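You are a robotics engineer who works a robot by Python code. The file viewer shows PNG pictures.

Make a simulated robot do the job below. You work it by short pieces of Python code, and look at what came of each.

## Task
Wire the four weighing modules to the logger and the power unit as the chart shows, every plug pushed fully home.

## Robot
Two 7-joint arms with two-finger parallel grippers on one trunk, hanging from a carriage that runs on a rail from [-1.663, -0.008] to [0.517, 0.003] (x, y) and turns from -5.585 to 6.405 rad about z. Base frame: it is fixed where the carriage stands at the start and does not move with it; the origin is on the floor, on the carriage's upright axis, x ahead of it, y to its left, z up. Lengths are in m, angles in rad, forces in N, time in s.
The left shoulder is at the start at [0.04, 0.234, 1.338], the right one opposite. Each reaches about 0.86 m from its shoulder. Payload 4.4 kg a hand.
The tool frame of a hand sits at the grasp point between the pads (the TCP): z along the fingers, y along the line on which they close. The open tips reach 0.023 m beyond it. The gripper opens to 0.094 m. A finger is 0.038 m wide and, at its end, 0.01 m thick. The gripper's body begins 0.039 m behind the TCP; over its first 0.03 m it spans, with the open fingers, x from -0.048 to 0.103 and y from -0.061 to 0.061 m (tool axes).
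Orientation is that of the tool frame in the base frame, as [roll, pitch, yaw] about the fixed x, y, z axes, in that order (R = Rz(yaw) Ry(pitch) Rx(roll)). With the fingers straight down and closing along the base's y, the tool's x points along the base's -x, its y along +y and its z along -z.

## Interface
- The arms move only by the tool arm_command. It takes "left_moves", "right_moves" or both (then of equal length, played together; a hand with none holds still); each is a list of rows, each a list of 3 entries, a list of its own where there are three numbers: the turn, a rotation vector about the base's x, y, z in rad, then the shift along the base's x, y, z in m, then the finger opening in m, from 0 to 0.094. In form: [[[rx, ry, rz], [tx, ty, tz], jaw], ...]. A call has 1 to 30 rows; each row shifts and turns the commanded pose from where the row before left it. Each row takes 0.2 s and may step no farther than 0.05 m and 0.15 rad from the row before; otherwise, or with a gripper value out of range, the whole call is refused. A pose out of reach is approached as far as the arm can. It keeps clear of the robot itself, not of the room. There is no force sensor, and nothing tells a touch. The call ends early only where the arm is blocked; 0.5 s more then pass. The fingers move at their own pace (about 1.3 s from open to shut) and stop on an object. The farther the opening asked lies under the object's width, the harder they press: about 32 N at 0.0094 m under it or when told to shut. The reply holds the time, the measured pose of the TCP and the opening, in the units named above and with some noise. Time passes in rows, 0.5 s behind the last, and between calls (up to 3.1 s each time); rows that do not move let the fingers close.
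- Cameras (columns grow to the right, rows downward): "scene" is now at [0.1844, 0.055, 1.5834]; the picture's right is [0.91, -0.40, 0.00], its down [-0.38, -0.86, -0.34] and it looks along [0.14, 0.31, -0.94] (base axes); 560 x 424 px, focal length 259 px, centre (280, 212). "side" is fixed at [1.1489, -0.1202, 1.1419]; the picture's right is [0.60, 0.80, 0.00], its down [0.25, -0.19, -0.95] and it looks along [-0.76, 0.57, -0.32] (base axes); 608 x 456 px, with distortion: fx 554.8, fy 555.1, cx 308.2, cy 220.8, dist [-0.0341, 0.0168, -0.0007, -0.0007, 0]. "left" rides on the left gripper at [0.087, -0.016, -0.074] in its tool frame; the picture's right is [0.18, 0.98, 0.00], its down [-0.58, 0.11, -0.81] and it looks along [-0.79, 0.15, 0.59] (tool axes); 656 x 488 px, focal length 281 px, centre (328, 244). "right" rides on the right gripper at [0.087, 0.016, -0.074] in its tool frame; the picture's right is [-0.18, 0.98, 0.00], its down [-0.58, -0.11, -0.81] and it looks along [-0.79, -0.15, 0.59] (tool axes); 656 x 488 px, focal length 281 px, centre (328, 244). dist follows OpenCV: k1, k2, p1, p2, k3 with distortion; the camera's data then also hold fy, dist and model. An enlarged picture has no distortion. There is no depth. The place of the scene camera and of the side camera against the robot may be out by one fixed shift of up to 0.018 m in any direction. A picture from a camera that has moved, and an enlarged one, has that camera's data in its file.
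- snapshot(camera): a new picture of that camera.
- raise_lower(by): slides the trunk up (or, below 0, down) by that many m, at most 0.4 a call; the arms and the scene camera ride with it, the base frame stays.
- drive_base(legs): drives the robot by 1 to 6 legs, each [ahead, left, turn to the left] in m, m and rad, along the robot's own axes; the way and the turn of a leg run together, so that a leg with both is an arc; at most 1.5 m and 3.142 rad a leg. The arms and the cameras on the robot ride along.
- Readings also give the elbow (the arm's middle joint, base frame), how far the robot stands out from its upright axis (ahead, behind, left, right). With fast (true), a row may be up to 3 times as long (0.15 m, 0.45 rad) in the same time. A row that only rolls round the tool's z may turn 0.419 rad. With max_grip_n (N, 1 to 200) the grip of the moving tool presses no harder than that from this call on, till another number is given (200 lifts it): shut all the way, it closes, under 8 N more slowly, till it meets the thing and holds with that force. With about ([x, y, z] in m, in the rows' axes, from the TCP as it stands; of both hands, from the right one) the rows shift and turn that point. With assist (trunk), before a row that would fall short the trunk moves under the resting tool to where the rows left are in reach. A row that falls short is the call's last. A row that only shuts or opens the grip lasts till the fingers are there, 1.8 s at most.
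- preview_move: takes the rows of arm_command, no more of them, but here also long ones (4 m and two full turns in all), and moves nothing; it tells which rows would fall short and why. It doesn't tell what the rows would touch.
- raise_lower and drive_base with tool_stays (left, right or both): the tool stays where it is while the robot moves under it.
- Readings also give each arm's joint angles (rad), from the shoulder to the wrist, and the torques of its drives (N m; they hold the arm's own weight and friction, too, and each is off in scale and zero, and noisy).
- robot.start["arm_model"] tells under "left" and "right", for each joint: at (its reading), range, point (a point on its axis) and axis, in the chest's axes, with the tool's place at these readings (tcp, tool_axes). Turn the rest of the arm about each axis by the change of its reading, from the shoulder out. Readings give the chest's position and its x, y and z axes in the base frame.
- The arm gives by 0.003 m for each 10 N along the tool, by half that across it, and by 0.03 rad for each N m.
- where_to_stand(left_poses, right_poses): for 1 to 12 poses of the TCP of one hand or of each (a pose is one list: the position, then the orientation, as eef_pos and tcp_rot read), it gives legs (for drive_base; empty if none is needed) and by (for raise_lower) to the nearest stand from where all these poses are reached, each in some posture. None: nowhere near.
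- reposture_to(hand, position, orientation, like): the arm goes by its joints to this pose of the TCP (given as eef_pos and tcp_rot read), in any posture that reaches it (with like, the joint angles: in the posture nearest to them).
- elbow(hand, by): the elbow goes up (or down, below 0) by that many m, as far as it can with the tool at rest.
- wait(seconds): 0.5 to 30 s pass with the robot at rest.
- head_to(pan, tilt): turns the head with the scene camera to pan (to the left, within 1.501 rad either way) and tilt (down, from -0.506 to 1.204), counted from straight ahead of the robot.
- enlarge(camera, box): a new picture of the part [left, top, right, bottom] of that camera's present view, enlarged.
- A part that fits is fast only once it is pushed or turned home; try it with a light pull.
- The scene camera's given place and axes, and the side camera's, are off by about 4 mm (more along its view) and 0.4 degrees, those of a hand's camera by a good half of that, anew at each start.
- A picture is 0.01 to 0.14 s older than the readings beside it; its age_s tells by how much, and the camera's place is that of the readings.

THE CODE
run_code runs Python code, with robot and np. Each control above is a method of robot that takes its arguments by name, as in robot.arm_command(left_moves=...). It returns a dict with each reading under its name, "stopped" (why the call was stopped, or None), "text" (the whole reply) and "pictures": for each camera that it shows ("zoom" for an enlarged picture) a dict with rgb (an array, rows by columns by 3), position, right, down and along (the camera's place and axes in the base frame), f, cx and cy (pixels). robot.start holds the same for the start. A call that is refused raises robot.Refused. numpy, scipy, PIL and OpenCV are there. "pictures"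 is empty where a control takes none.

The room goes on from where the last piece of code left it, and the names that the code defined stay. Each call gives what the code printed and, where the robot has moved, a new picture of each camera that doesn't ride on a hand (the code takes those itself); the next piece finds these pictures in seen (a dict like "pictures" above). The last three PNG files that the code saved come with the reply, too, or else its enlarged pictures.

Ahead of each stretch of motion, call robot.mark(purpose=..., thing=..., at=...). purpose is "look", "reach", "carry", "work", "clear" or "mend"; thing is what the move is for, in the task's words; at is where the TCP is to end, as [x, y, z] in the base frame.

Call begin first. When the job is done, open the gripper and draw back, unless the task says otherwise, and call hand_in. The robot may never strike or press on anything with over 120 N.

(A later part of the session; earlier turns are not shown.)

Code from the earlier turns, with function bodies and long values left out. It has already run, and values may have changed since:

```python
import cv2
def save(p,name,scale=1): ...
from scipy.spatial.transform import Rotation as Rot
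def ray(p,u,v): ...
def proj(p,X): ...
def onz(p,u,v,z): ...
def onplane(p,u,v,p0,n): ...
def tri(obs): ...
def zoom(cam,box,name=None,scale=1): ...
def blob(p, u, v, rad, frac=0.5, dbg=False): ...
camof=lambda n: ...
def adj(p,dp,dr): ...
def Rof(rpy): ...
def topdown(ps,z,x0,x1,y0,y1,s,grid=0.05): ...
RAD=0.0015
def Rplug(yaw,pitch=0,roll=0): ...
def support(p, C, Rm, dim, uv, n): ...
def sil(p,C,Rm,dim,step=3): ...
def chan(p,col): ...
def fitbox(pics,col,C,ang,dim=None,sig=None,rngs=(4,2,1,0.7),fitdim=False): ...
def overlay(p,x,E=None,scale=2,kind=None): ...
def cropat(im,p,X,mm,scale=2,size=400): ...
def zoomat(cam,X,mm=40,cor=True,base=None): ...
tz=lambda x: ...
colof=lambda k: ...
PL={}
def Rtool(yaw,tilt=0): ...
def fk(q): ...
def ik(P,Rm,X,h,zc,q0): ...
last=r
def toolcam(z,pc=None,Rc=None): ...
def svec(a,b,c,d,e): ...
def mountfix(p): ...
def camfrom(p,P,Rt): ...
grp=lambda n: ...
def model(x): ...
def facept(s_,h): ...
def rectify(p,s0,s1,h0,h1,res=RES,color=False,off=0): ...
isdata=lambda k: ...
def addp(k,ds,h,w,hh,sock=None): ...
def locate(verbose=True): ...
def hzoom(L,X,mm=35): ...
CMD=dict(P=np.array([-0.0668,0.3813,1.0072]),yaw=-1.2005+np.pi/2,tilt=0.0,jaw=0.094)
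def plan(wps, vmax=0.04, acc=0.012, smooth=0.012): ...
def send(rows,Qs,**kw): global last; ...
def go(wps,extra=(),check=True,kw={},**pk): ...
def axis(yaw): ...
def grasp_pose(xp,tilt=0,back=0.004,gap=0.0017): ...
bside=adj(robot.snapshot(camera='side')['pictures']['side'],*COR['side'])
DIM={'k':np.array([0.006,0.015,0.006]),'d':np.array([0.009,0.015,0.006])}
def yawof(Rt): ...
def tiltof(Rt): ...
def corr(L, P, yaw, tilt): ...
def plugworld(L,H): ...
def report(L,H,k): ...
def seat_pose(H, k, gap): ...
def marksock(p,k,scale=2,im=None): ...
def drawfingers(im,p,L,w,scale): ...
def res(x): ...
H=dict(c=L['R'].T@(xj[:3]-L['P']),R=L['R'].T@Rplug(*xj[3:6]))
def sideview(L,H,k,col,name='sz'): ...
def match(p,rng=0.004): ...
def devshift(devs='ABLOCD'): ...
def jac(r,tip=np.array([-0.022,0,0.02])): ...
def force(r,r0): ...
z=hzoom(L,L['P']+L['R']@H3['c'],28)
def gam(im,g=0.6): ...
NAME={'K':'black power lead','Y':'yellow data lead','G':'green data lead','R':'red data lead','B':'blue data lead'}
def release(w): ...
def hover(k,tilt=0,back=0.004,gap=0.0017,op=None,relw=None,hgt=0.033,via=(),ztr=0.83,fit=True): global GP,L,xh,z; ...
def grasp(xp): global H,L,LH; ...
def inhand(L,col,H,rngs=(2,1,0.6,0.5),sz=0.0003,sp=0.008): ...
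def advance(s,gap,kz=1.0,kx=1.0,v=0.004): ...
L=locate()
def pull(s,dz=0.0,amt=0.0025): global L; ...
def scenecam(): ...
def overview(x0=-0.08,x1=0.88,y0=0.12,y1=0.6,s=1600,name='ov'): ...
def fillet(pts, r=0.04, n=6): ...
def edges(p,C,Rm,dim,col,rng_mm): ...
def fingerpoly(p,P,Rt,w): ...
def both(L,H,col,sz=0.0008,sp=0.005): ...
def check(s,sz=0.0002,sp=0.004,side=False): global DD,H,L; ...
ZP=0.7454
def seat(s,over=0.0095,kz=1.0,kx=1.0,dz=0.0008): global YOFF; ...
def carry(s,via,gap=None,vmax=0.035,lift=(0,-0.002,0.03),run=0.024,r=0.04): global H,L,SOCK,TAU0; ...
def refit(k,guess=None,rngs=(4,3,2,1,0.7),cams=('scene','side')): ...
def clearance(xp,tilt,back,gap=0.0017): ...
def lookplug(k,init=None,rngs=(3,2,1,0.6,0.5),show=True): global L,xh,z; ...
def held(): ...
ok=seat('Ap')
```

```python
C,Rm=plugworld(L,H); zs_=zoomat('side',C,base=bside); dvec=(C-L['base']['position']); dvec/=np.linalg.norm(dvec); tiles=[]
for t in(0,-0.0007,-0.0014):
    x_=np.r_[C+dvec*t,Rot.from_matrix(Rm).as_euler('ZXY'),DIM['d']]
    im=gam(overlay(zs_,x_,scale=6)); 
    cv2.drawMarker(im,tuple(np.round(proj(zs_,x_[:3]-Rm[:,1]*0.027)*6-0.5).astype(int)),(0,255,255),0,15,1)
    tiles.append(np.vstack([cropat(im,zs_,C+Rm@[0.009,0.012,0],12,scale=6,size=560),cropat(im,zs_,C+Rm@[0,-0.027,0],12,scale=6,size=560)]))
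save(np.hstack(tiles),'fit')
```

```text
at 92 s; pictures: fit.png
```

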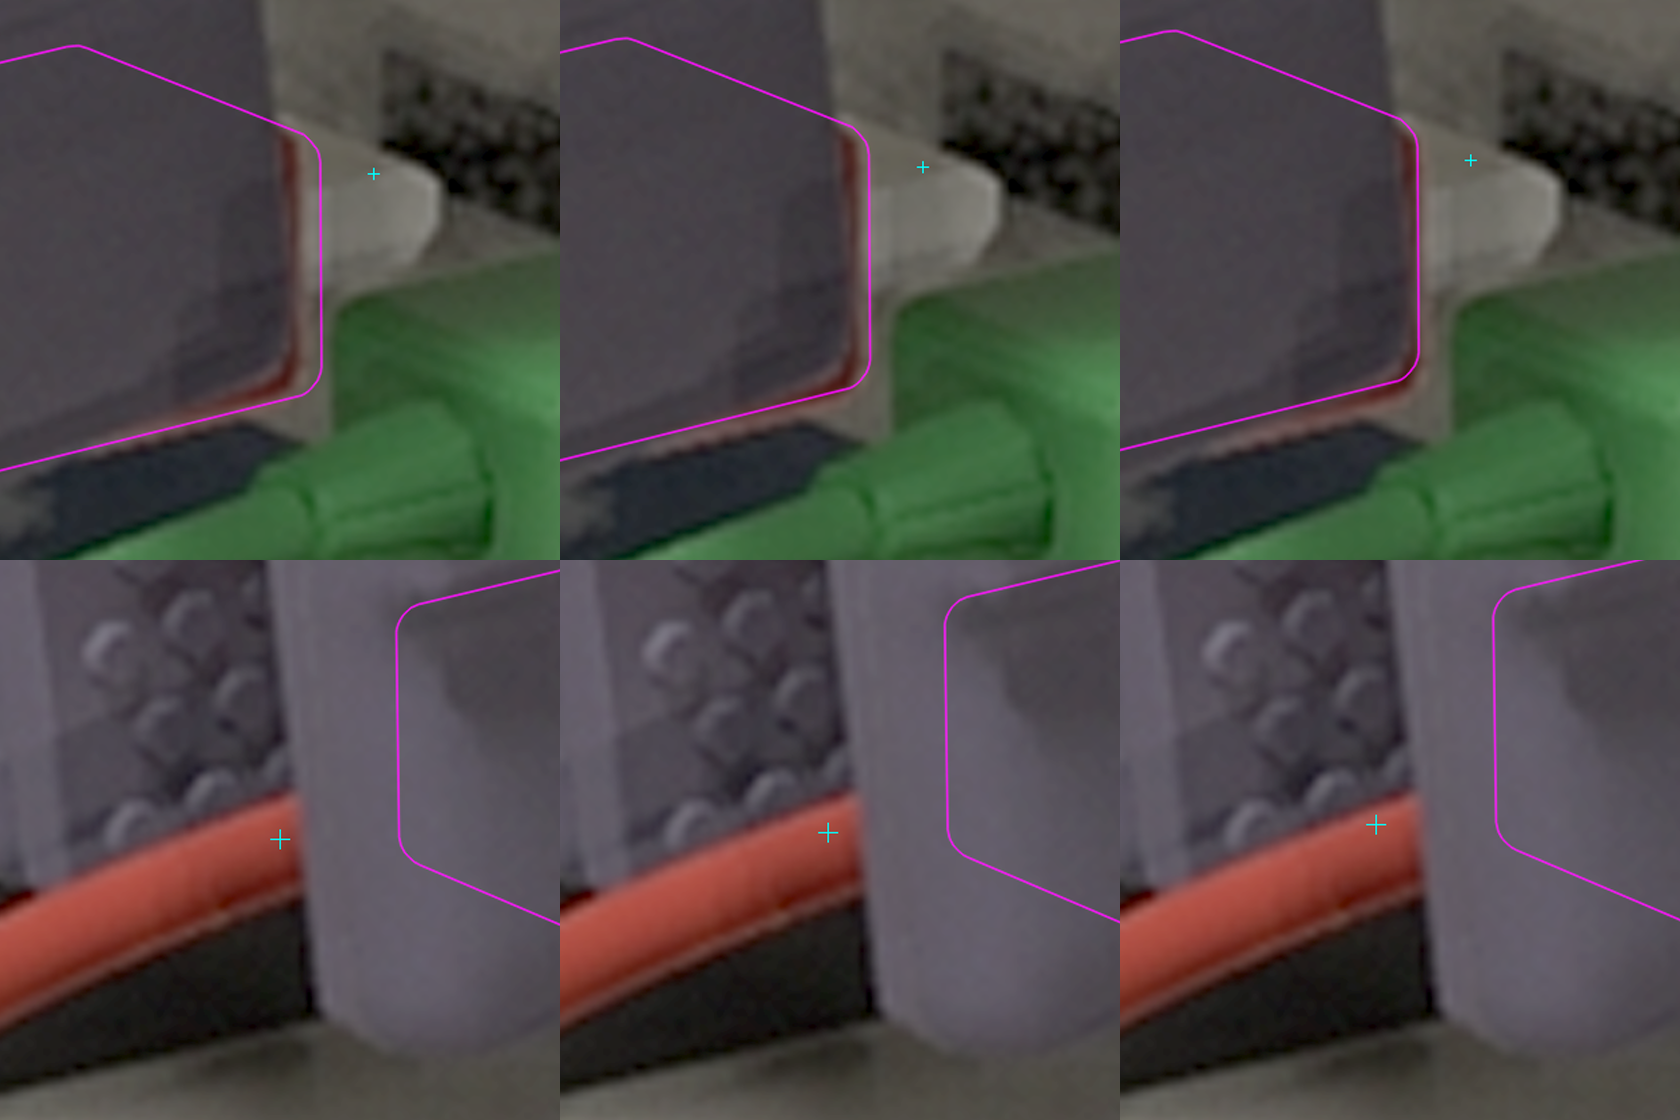

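```python
ok=seat('L3')
save(np.vstack([refit('K4a'),refit('K4b')]),'fit')
z1=zoom('side',[255,265,385,363],'s1',2)
```

```text
t=93.3 rows=6 cmd [0.2735 0.53   0.7932] meas-cmd mm [ 1.2 -7.7 -0.1] jaw 0.0167 q [0.845, 0.86, -1.517, 1.693, 0.895, -1.127, 1.354] tau [18.75, 8.5, 11.74, -0.86, -2.14, 0.7, -0.16]
force N [-0.8 15.  -4.3] resid [ 0.07  0.67  0.29 -0.37  0.18  0.1  -0.05]
loc n=17 rms=0.06 P [0.2752 0.5216 0.7924] vs cam reading mm [ 0.8 -1.2  0.2] rot mrad [ 0.3 -0.4 -0.8] | vs cmd mm [ 1.7 -8.3 -0.8] mrad [-11.3  -1.5  -0.2] sd [0.07 0.08 0.08 1.63 0.46 0.6 ]
inhand shift mm [-0.   -0.08  0.02] ang deg [-0.01  0.05  0.02] c [-0.0129  0.0002  0.0221]
front face vs socket mm: side -0.44 gap -0.87 up -0.38 yaw,pitch,roll deg [-0.04 -0.5  -0.08]
t=94.2 rows=3 cmd [0.2736 0.5189 0.7924] meas-cmd mm [1.  3.1 0.3] jaw 0.0167 q [0.836, 0.864, -1.515, 1.705, 0.871, -1.127, 1.374] tau [12.92, 5.14, 7.34, 5.64, 0.77, -0.14, -0.11]
force N [ 0.  -5.5  3.8] resid [ 0.52  0.5   0.01 -0.4   0.18  0.09 -0.02]
loc n=17 rms=0.06 P [0.2752 0.5213 0.7921] vs cam reading mm [ 0.9 -0.7  0.2] rot mrad [ 0.4 -0.3  0.8] | vs cmd mm [ 1.6  2.4 -0.4] mrad [ 1.  -1.5 -1. ] sd [0.07 0.08 0.08 1.63 0.45 0.6 ]
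inhand shift mm [-0.02  0.    0.01] ang deg [-0.02  0.05  0.03] c [-0.0129  0.0002  0.0221]
front face vs socket mm: side -0.45 gap -0.80 up -0.33 yaw,pitch,roll deg [-0.1   0.25 -0.06]
moved under pull mm 0.07
K4a [0.4537 0.4646 0.7453] [29.8  0.  -0.2] 53
K4b [0.4887 0.4799 0.745 ] [30.6  0.  -0. ] 46
at 94 s; pictures: scene, side, chk.png, fit.png, s1.png
```

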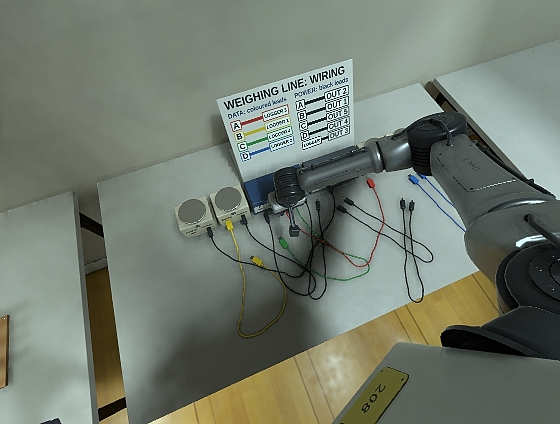

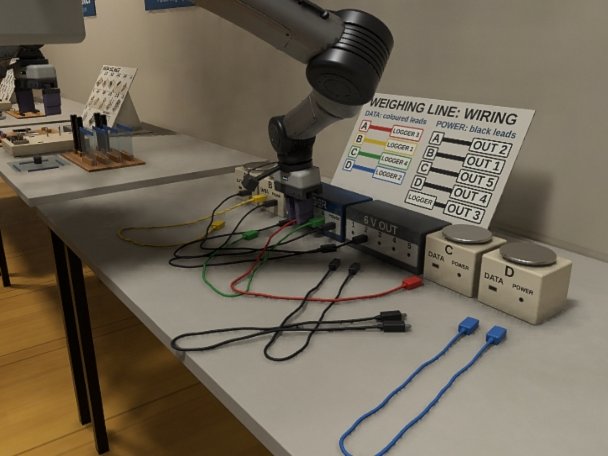

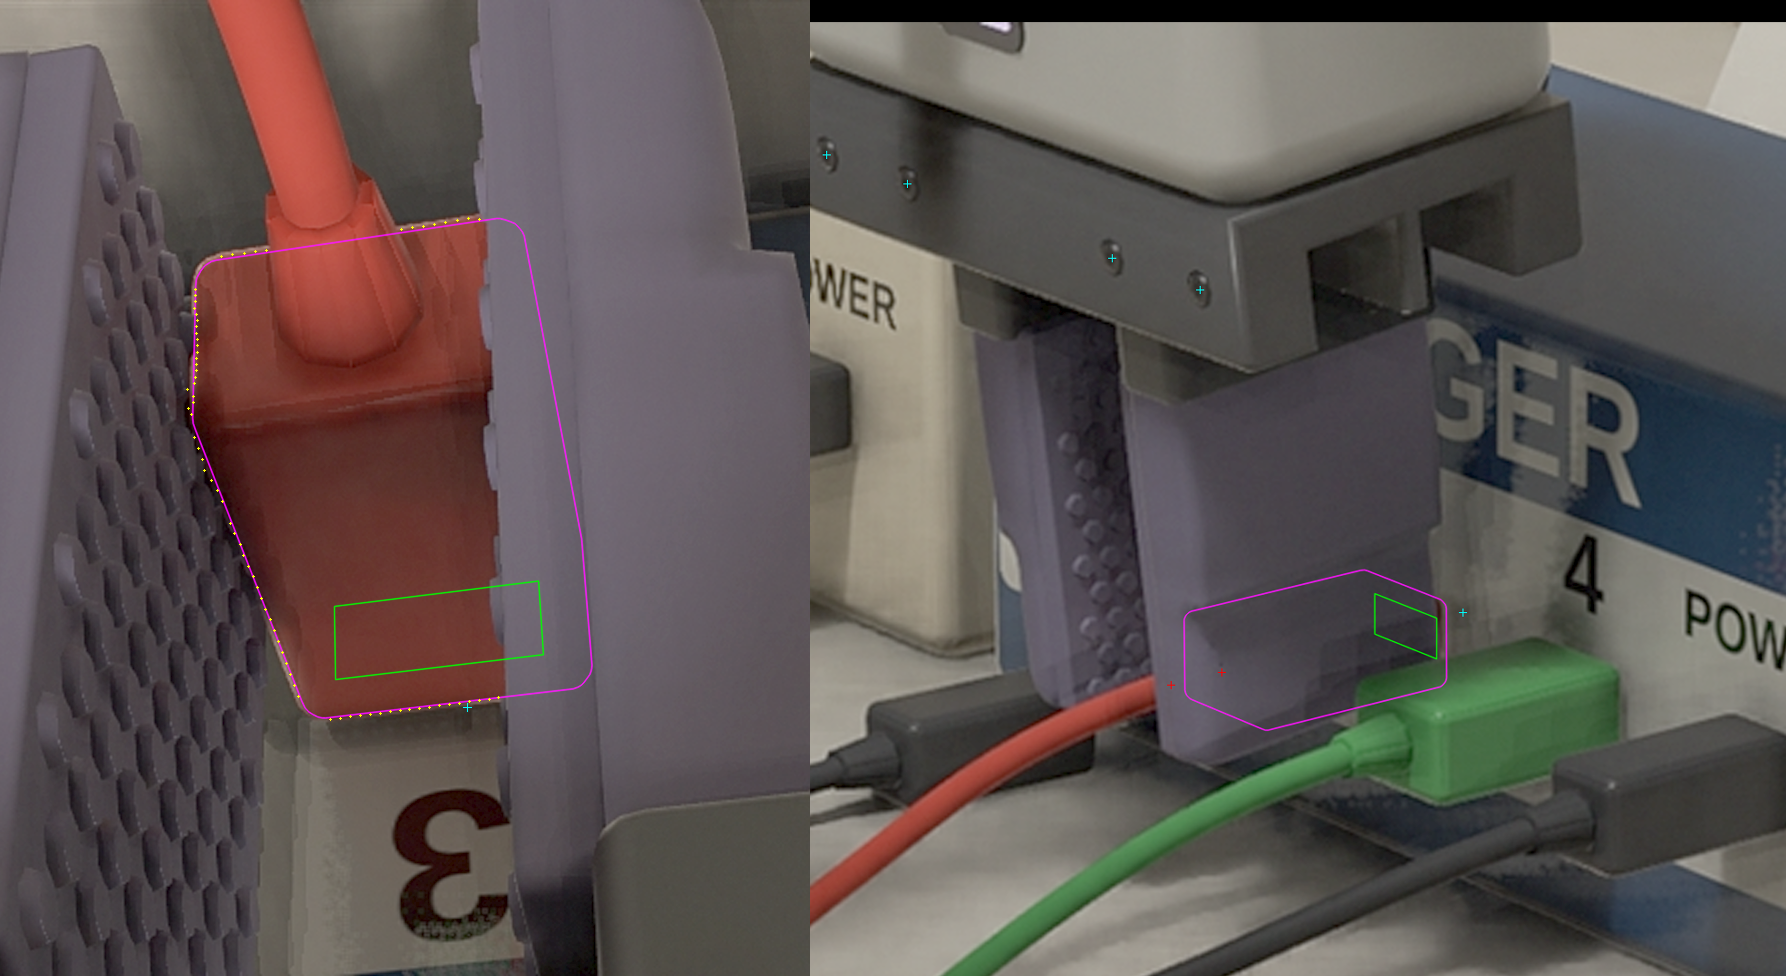

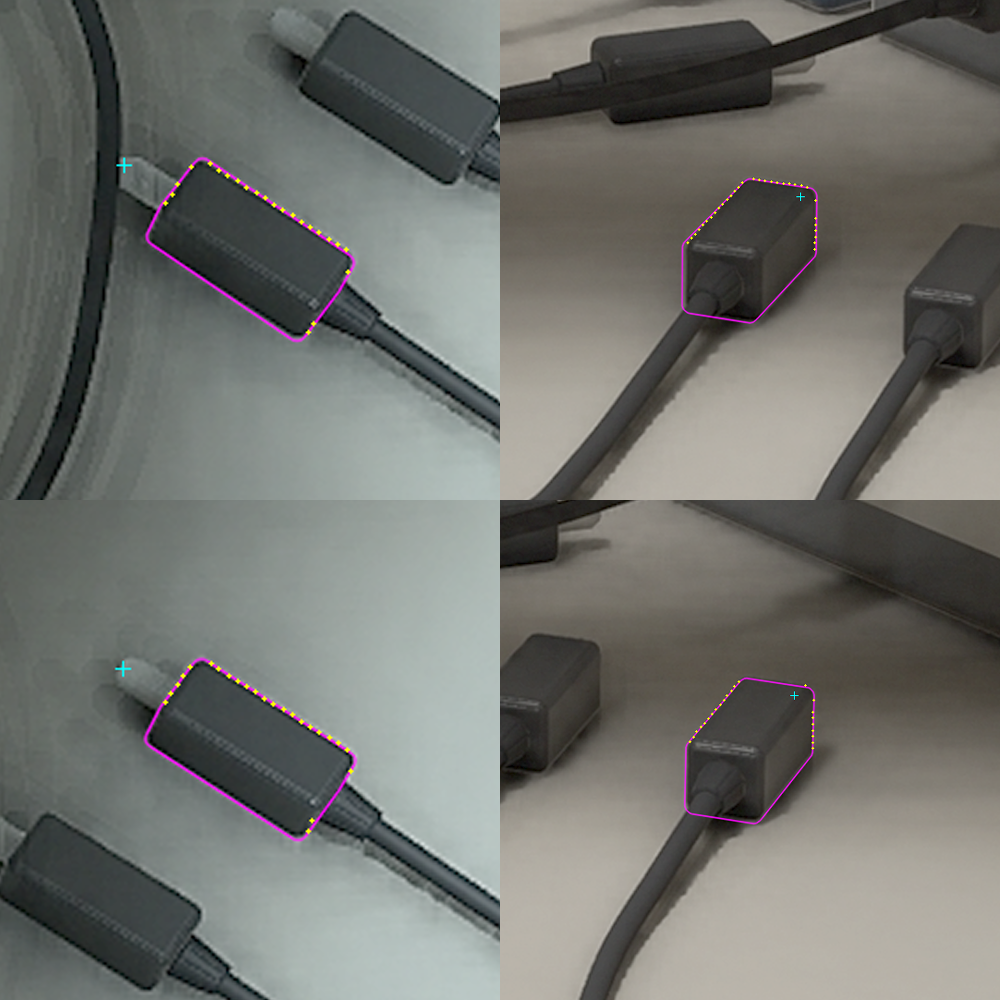

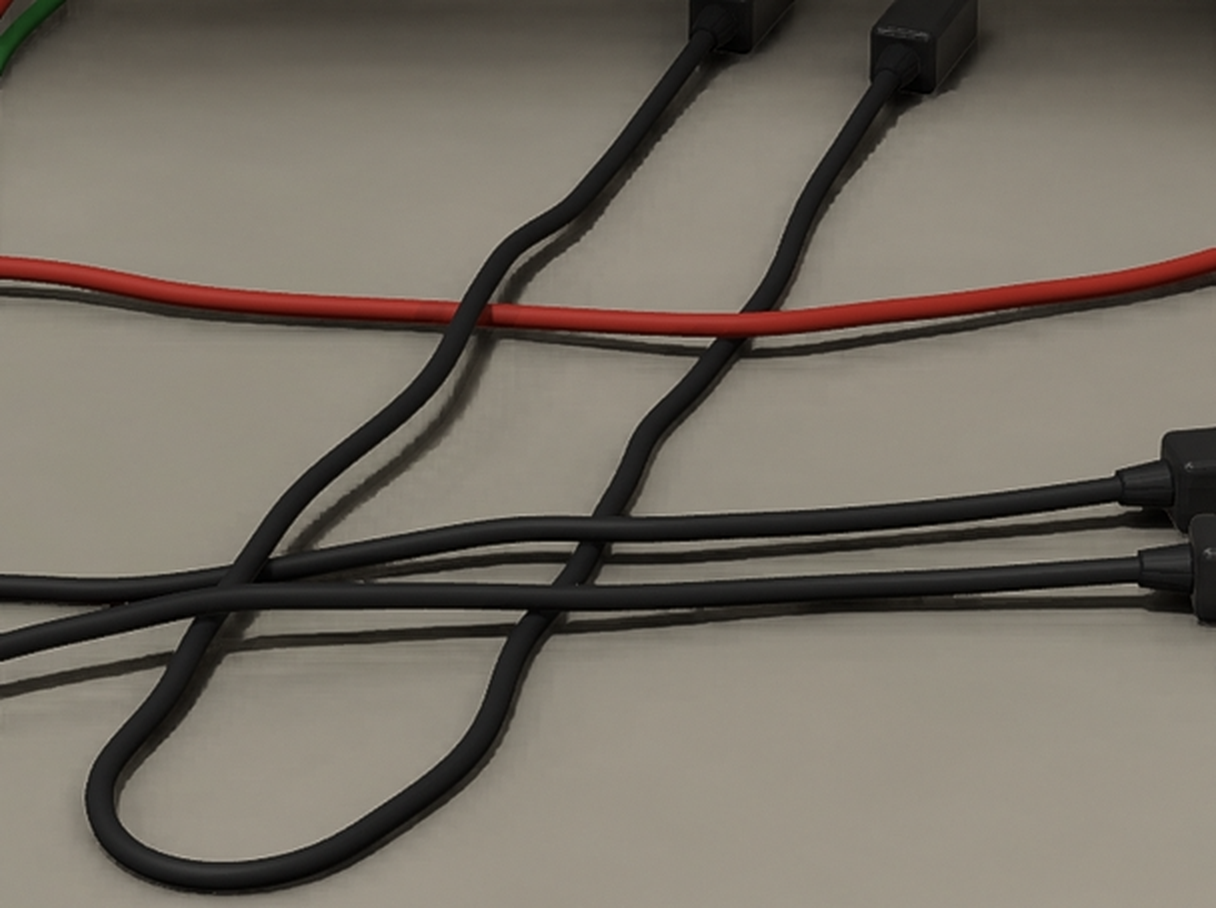

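```python
if ok: hover('K4a',back=0.009,op=0.018,relw=0.025,ztr=0.835)
```

```text
t=95.1 rows=1 cmd [0.2736 0.5189 0.7924] meas-cmd mm [0.5 0.1 2.1] jaw 0.0249 q [0.834, 0.866, -1.515, 1.716, 0.867, -1.133, 1.381] tau [13.3, 6.49, 7.65, 4.15, -0.07, -0.03, -0.13]
t=97.5 rows=10 cmd [0.4588 0.4537 0.7969] meas-cmd mm [0.8 0.2 2.5] jaw 0.0177 q [0.766, 1.295, -1.627, 1.88, 1.012, -0.887, 0.646] tau [7.5, 10.47, 6.26, 2.66, 0.01, -0.01, -0.1]
loc n=7 rms=0.04 P [0.4607 0.4529 0.7988] vs cam reading mm [ 1.  -2.1  0.6] rot mrad [-0.1  1.4  1. ] | vs cmd mm [ 1.9 -0.9  1.9] mrad [-2.3 -4.   0.4] sd [0.16 0.15 0.19 1.77 0.52 0.75]
K4a fit [0.4549 0.4647 0.7454] yaw 25.7 inl 85 moved mm [1.2 0.1 0. ]
at 98 s; pictures: scene, side, hz.png
```

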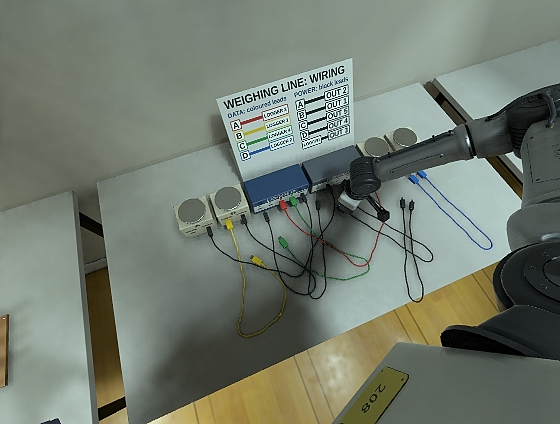

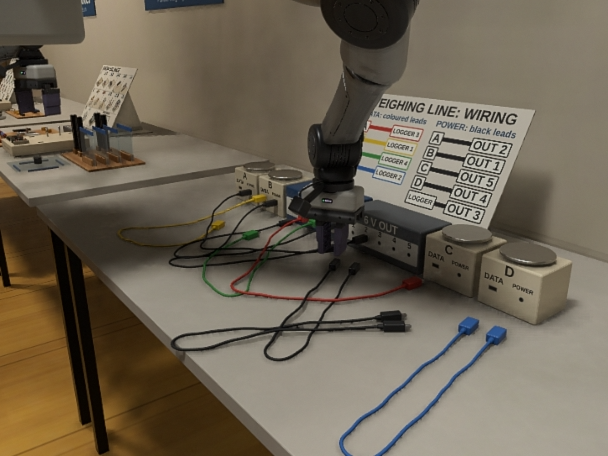

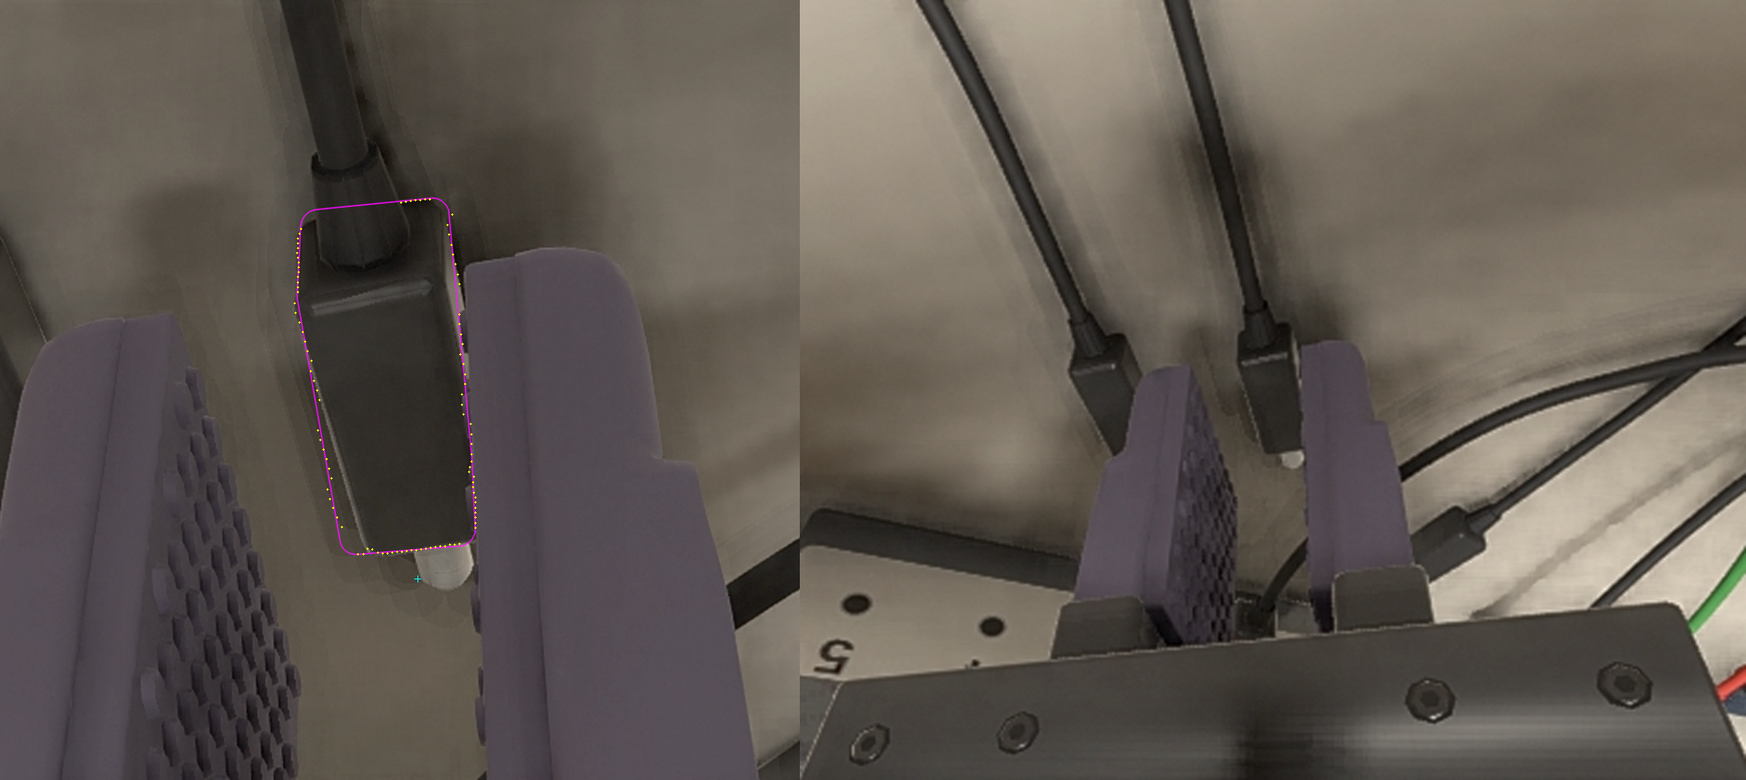

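```python
def lookplug(k,init=None,rngs=(1.5,1,0.6,0.5),show=True,dys=(0,),side=True):
    global L,z,xh
    xp=PL[k] if init is None else init
    L=locate(); z=hzoom(L,xp[:3]); z['occ']=fingerpoly(z,L['P'],L['R'],CMD['jaw']-0.001); best=None
    ps=[z]+([zoomat('side',xp[:3],base=bside)] if side else [])
    for dy in dys:
        xf,E=fitbox(ps,colof(k),np.r_[xp[:2],ZP],[xp[3]+dy,0,0],sig=[.003,.003,.0001,.06,.004,.004],rngs=rngs)
        sc_=sum((np.abs(N@(xf[:3]-p['position'])+np.abs(N@Rplug(*xf[3:6]))@(xf[6:]-RAD)+RAD)<0.00025).sum() for p,N,e in E)
        if best is None or sc_>best[0]: best=(sc_,xf,E)
    _,xh,E=best; print(k,'fit',xh[:3],'yaw %.1f'%np.degrees(xh[3]),'inl',best[0],'moved mm',((xh[:3]-xp[:3])*1000).round(1))
    if show: save(np.hstack([gam(overlay(z,xh,E),0.7)[:,150:1150],cv2.resize(gam(L['base']['rgb'],0.8)[:330,130:530],(1183,976),interpolation=cv2.INTER_CUBIC)])[::1,::1],'hz',0.8)
    return xh
lookplug('K4a');
```

```text
loc n=7 rms=0.04 P [0.4607 0.4529 0.7988] vs cam reading mm [ 1.  -2.1  0.6] rot mrad [-0.1  1.4  1. ] | vs cmd mm [ 1.9 -0.9  1.9] mrad [-2.2 -4.   0.4] sd [0.16 0.15 0.19 1.77 0.52 0.75]
K4a fit [0.4541 0.4644 0.7454] yaw 29.8 inl 81 moved mm [ 0.5 -0.2  0.1]
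at 98 s; pictures: hz.png
```

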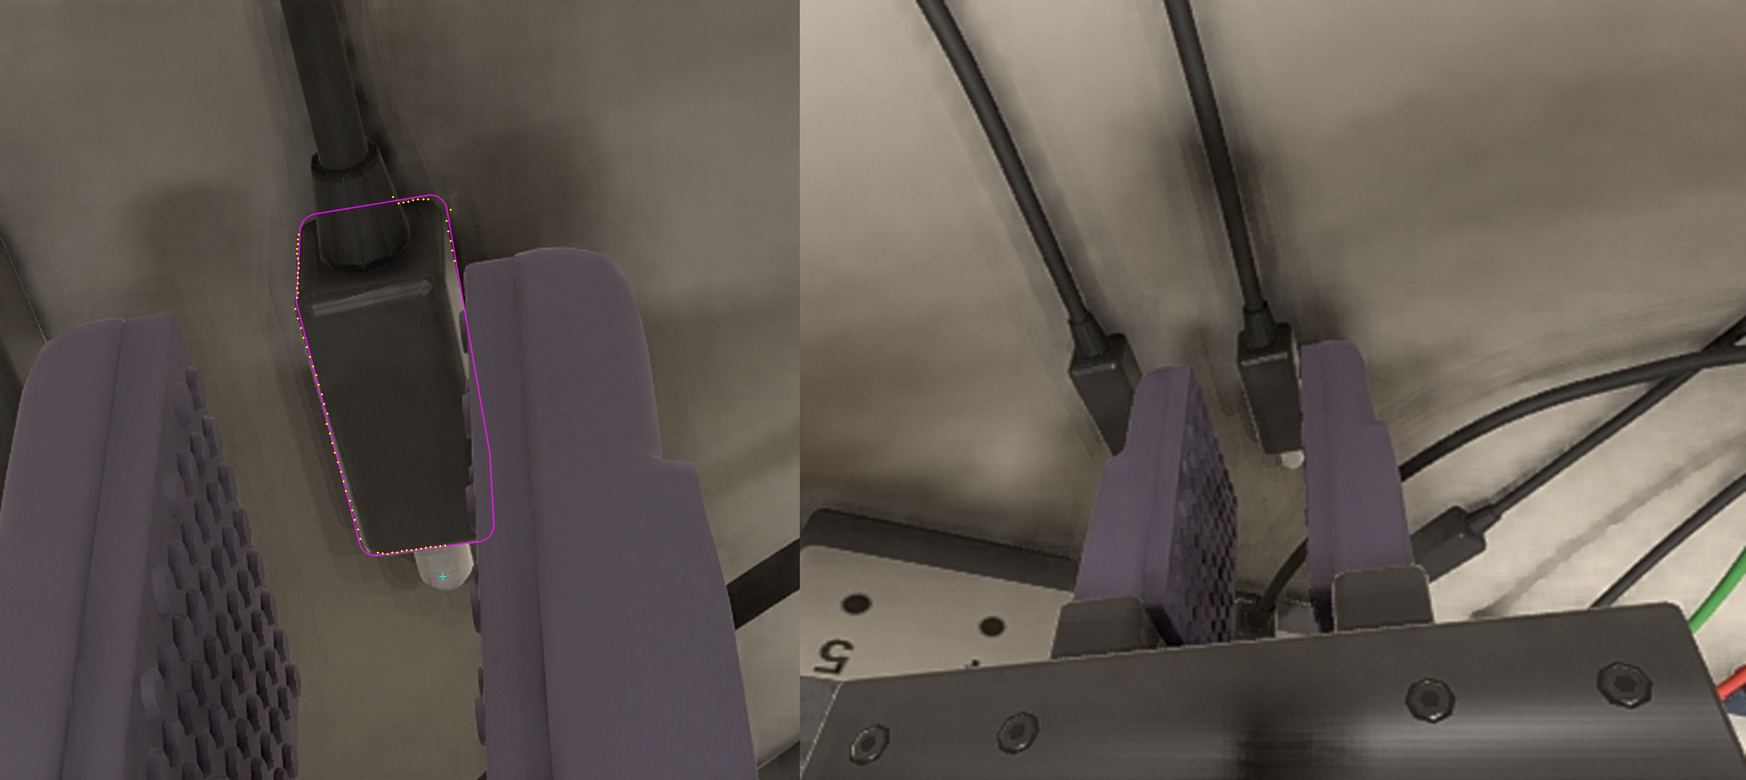

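```python
def grasp(xp,via=None):
    global H,L,LH
    k=GP['k']; LH=L; G=grasp_pose(xp,GP['tilt'],GP['back'],GP['gap']); Pc,yc,tc=corr(L,G,xp[3],GP['tilt'])
    Pc[2]=G[2]-0.5*((L['P']-L['cmd'])[2]+0.0002)
    robot.mark(purpose='reach',thing=NAME[k[0]]+' plug',at=G.tolist())
    wps=[(Pc+[0,0,0.018],yc,tc,GP['op'])] if via is None else [(Pc+np.array(v),yc,tc,GP['op'],0.009) for v in via]
    if not go(wps+[(Pc,yc,tc,GP['op'],0.009)],extra=[0.0],smooth=0.003 if via is None else 0.001): return
    L=locate(); w=0.8 if L['n']>=3 else 0.5
    P=w*L['P']+(1-w)*G; print('TCP z',L['P'][2].round(4),'planned',G[2].round(4))
    Rt=L['R']; c=Rt.T@(np.r_[xp[:2],ZP]-P); c[1]=0.0003
    H=dict(c=c,R=Rt.T@Rplug(yawof(Rt)))
    H,im=inhand(L,colof(k),H,rngs=(1.5,1,0.6,0.5),sz=0.00015,sp=0.004); save(gam(im),'hz',0.7)
grasp(xh)
if held():
    carry('Cp',[(0.53,0.45,0.83),(0.63,0.45,0.815)],lift=(0.012,-0.016,0.02),r=0.05,vmax=0.03)
    overview()
```

```text
t=99.3 rows=5 cmd [0.4587 0.454  0.7632] meas-cmd mm [0.1 0.  1. ] jaw 0.0118 q [0.717, 1.23, -1.634, 1.784, 0.977, -0.82, 0.654] tau [8.11, 10.97, 6.05, 2.79, 0.16, -0.04, -0.17]
loc n=1 rms=0.01 P [0.4604 0.4548 0.7632] vs cam reading mm [ 0.2 -0.2  0.6] rot mrad [-0.1  0.   0.3] | vs cmd mm [1.7 0.8 0. ] mrad [ 3.1 -1.1  2.7] sd [0.44 1.17 0.49 1.79 1.79 1.78]
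TCP z 0.7632 planned 0.7642
inhand shift mm [0.06 0.68 0.02] ang deg [ 0.02 -0.05  0.  ] c [-0.0128  0.0002  0.0184]
t=102.3 rows=13 cmd [0.6535 0.5114 0.79  ] meas-cmd mm [ 0.  -0.9 -2.2] jaw 0.0117 q [0.724, 1.4, -1.637, 1.386, 1.593, -0.654, 0.347] tau [6.94, 16.03, 6.26, -0.96, 0.18, -0.1, -0.18]
loc n=7 rms=0.05 P [0.6546 0.5107 0.7883] vs cam reading mm [-0.  -1.4  0.8] rot mrad [-0.1 -1.1 -0.3] | vs cmd mm [ 1.1 -0.8 -1.6] mrad [-3.9 -3.2 -0.6] sd [0.13 0.1  0.11 1.78 0.84 1.03]
both: shift mm [-0.04  0.41 -0.88] side pts 0
inhand shift mm [-0.13 -0.25 -0.2 ] ang deg [ 0.01 -0.07 -0.01] c [-0.0125  0.0003  0.0186]
front face vs socket mm: side -0.21 gap 14.18 up -2.27 yaw,pitch,roll deg [-0.03 -0.29 -0.05]
at 102 s; pictures: scene, side, hz.png, chk.png, ov.png
```

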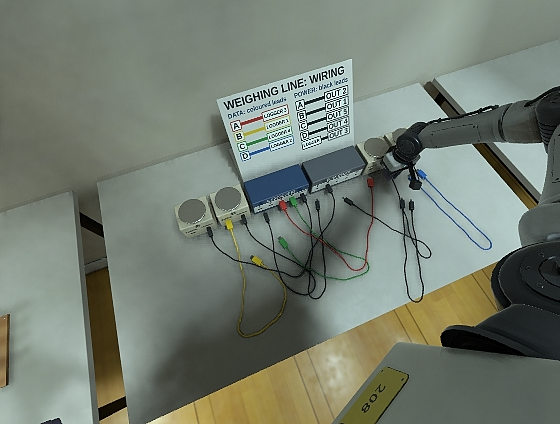

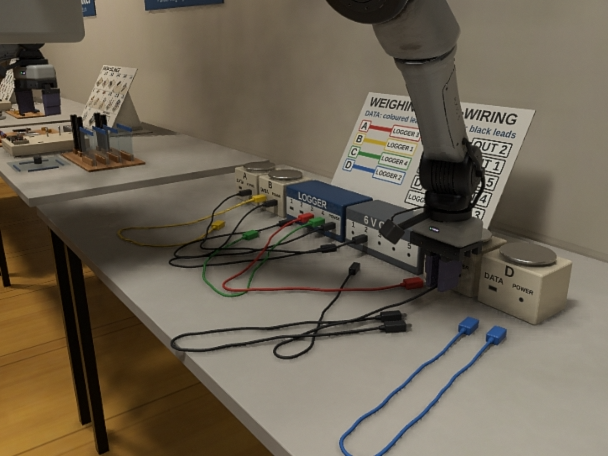

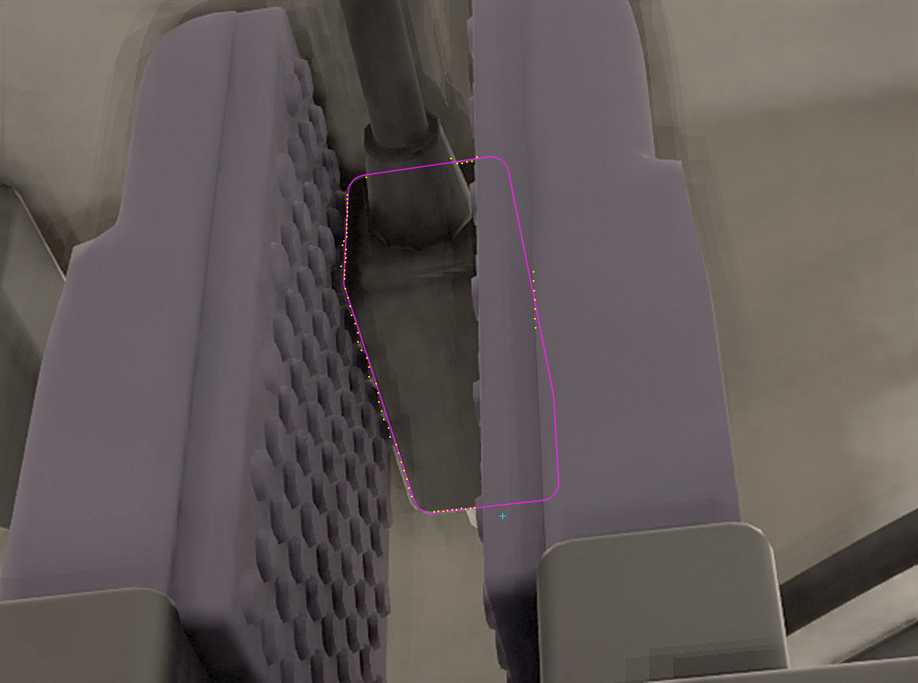

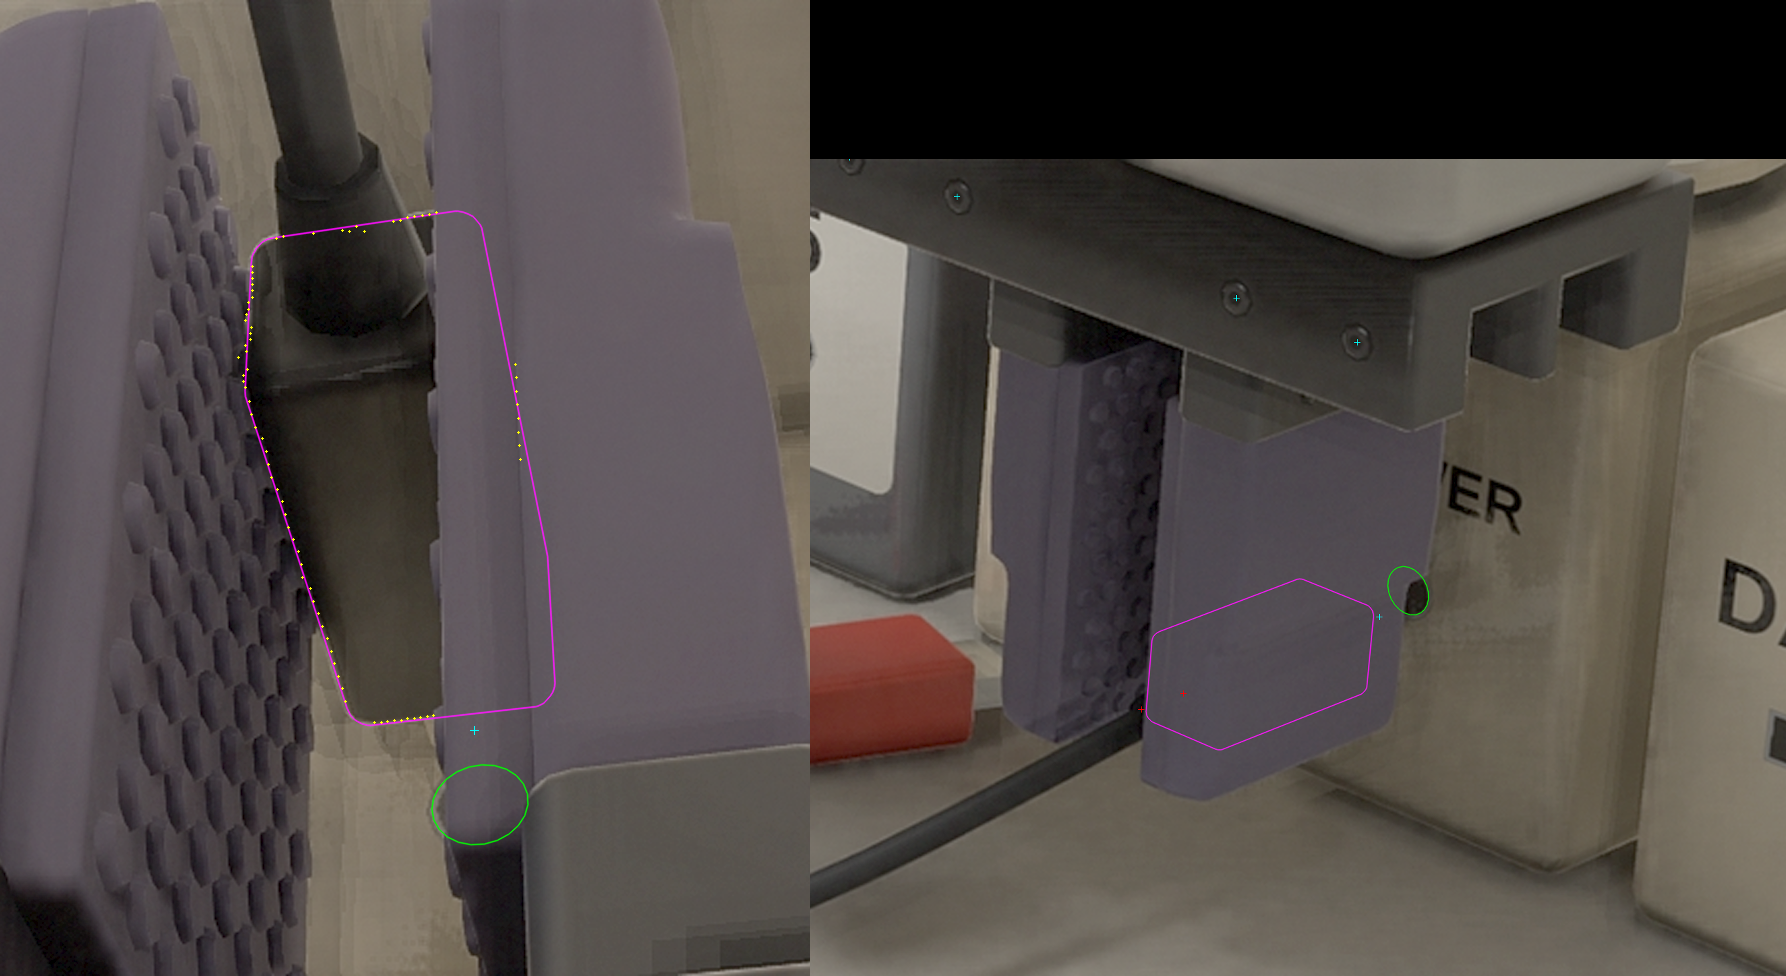

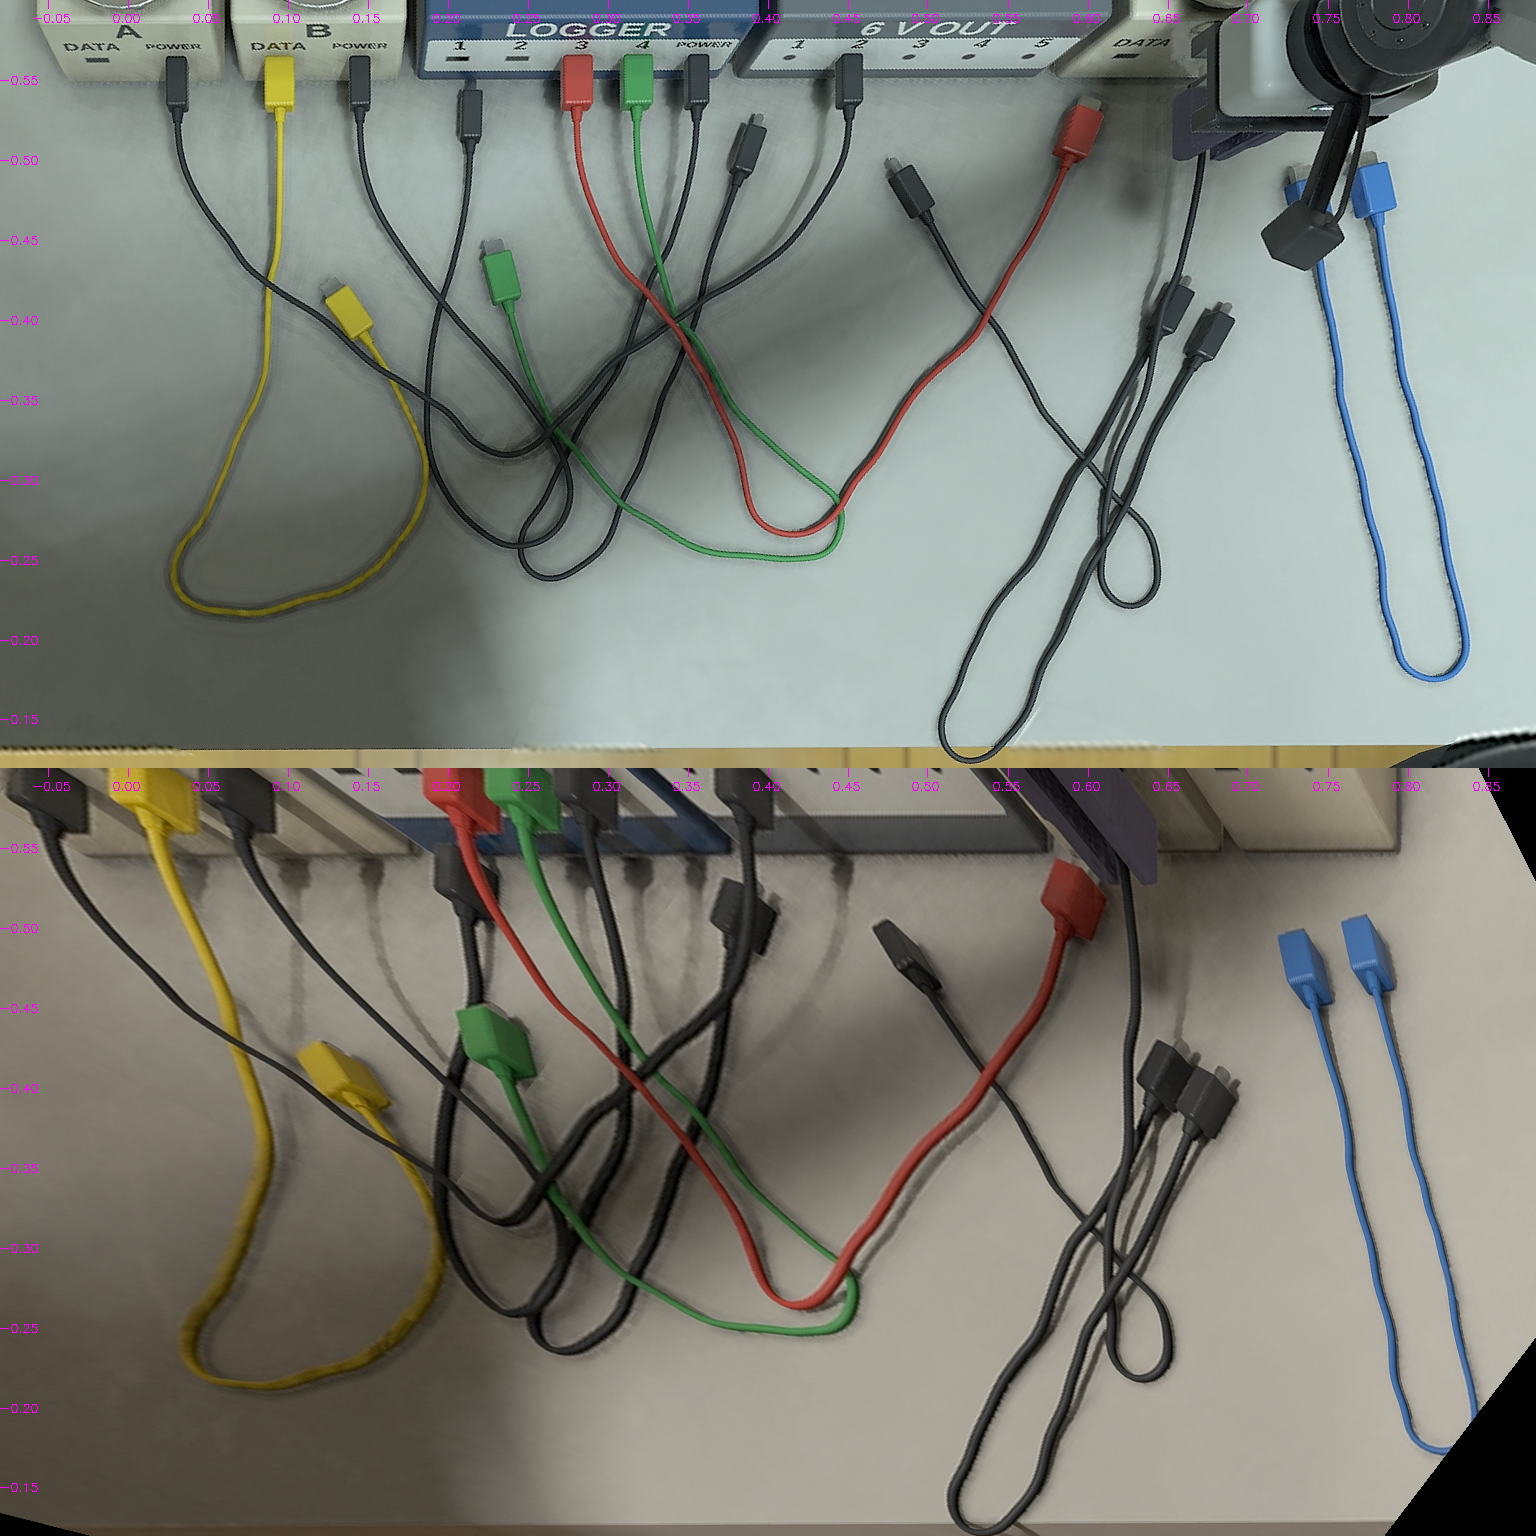

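```python
def bootview(L,H,name='fit'):
    C,Rm=plugworld(L,H); zs_=zoomat('side',C,base=bside); z=hzoom(L,C-Rm[:,1]*0.012,24); tiles=[]
    for p in(zs_,z):
        im=cv2.resize(np.clip(255*(np.asarray(p['rgb'])/140.)**0.6,0,255).astype(np.uint8),None,fx=4,fy=4,interpolation=cv2.INTER_CUBIC)
        a=np.linspace(0,2*np.pi,30)
        for y_,r_ in((-0.0149,0.0038),(-0.0229,0.0028),(-0.03,0.0019)):
            V=proj(p,C+(np.c_[np.cos(a)*r_,np.full(30,y_),np.sin(a)*r_])@Rm.T); cv2.polylines(im,[np.round((V*4-0.5)*16).astype(np.int32)],True,(0,255,255),1,cv2.LINE_AA,4)
        tiles.append(cropat(im,p,C-Rm[:,1]*0.02,16,scale=4,size=800))
    save(np.hstack(tiles),name)
bootview(L,H)
```

```text
at 102 s; pictures: fit.png
```

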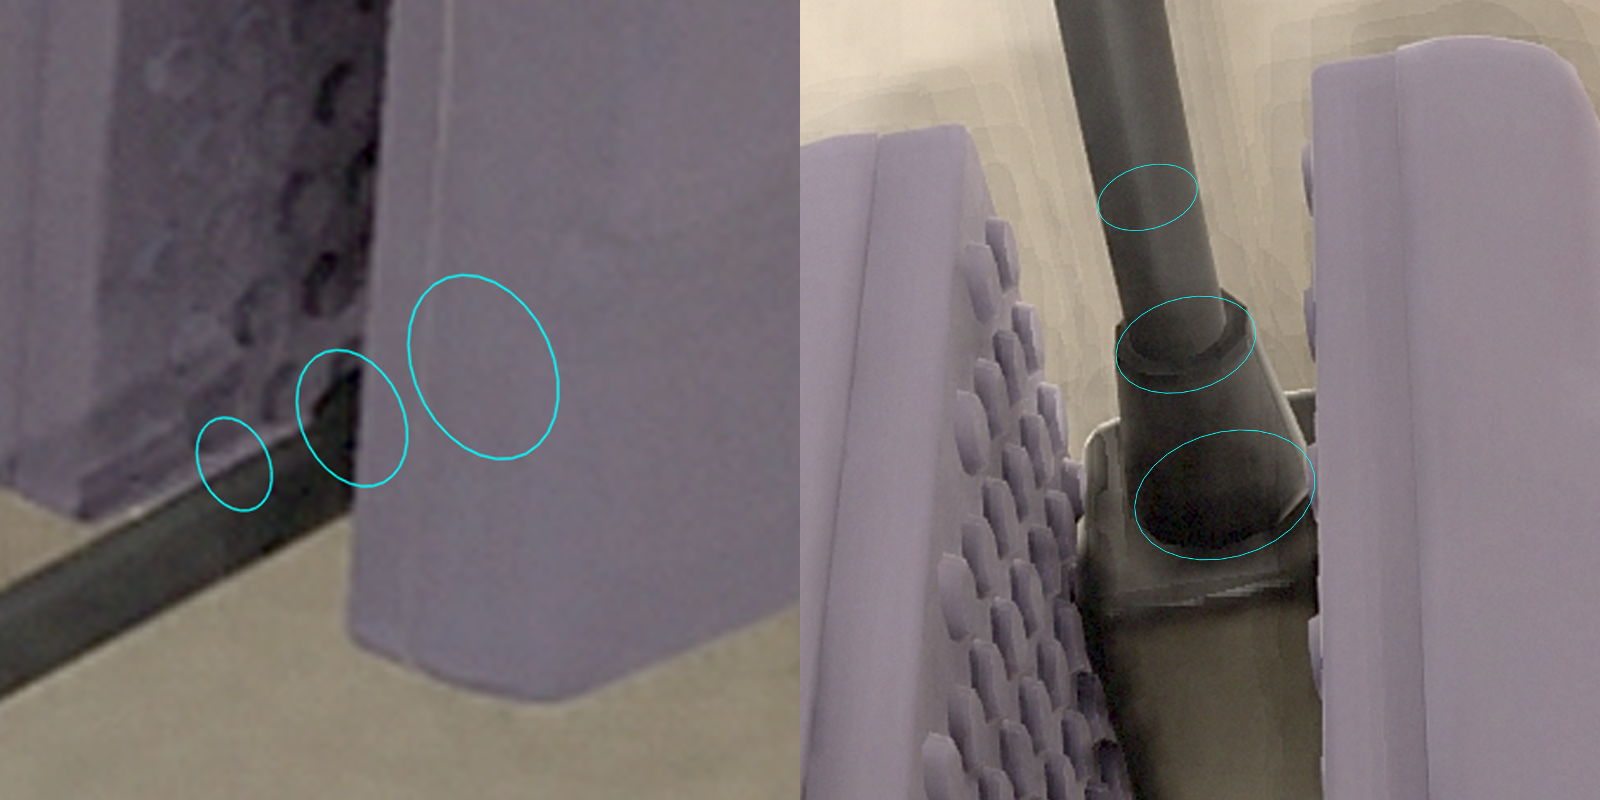

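```python
H['c']=H['c']+H['R']@np.array([0,0.0006,-0.0008]); H['R']=H['R']@Rplug(0,np.radians(0.8)); DD=report(L,H,'Cp')
robot.mark(purpose='work',thing='black plug into module C POWER',at=seat_pose(H,'Cp',0)[0].tolist())
advance('Cp',0.0118); TAU0=list(last['right_joint torques']); check('Cp',sz=0.0001,sp=0.003); bootview(L,H)
```

```text
front face vs socket mm: side -0.21 gap 13.59 up -2.87 yaw,pitch,roll deg [-0.03  0.51 -0.05]
t=102.9 rows=2 cmd [0.6537 0.5132 0.7928] meas-cmd mm [ 2.6 -0.9 -0.4] jaw 0.0117 q [0.728, 1.407, -1.634, 1.391, 1.593, -0.663, 0.347] tau [6.79, 14.88, 6.36, -0.33, 0.2, -0.15, -0.11]
loc n=8 rms=0.04 P [0.6557 0.5118 0.7923] vs cam reading mm [ 0.5 -1.7  0.3] rot mrad [-0.1 -1.6  0. ] | vs cmd mm [ 2.  -1.4 -0.5] mrad [-2.7 -4.1 -0.5] sd [0.12 0.09 0.1  1.78 0.83 1.  ]
inhand shift mm [-0.01  0.12 -0.01] ang deg [-0.01 -0.01 -0.  ] c [-0.0133  0.0002  0.0194]
front face vs socket mm: side 1.06 gap 12.32 up 1.13 yaw,pitch,roll deg [-0.03  0.57 -0.1 ]
at 103 s; pictures: scene, side, chk.png, fit.png
```

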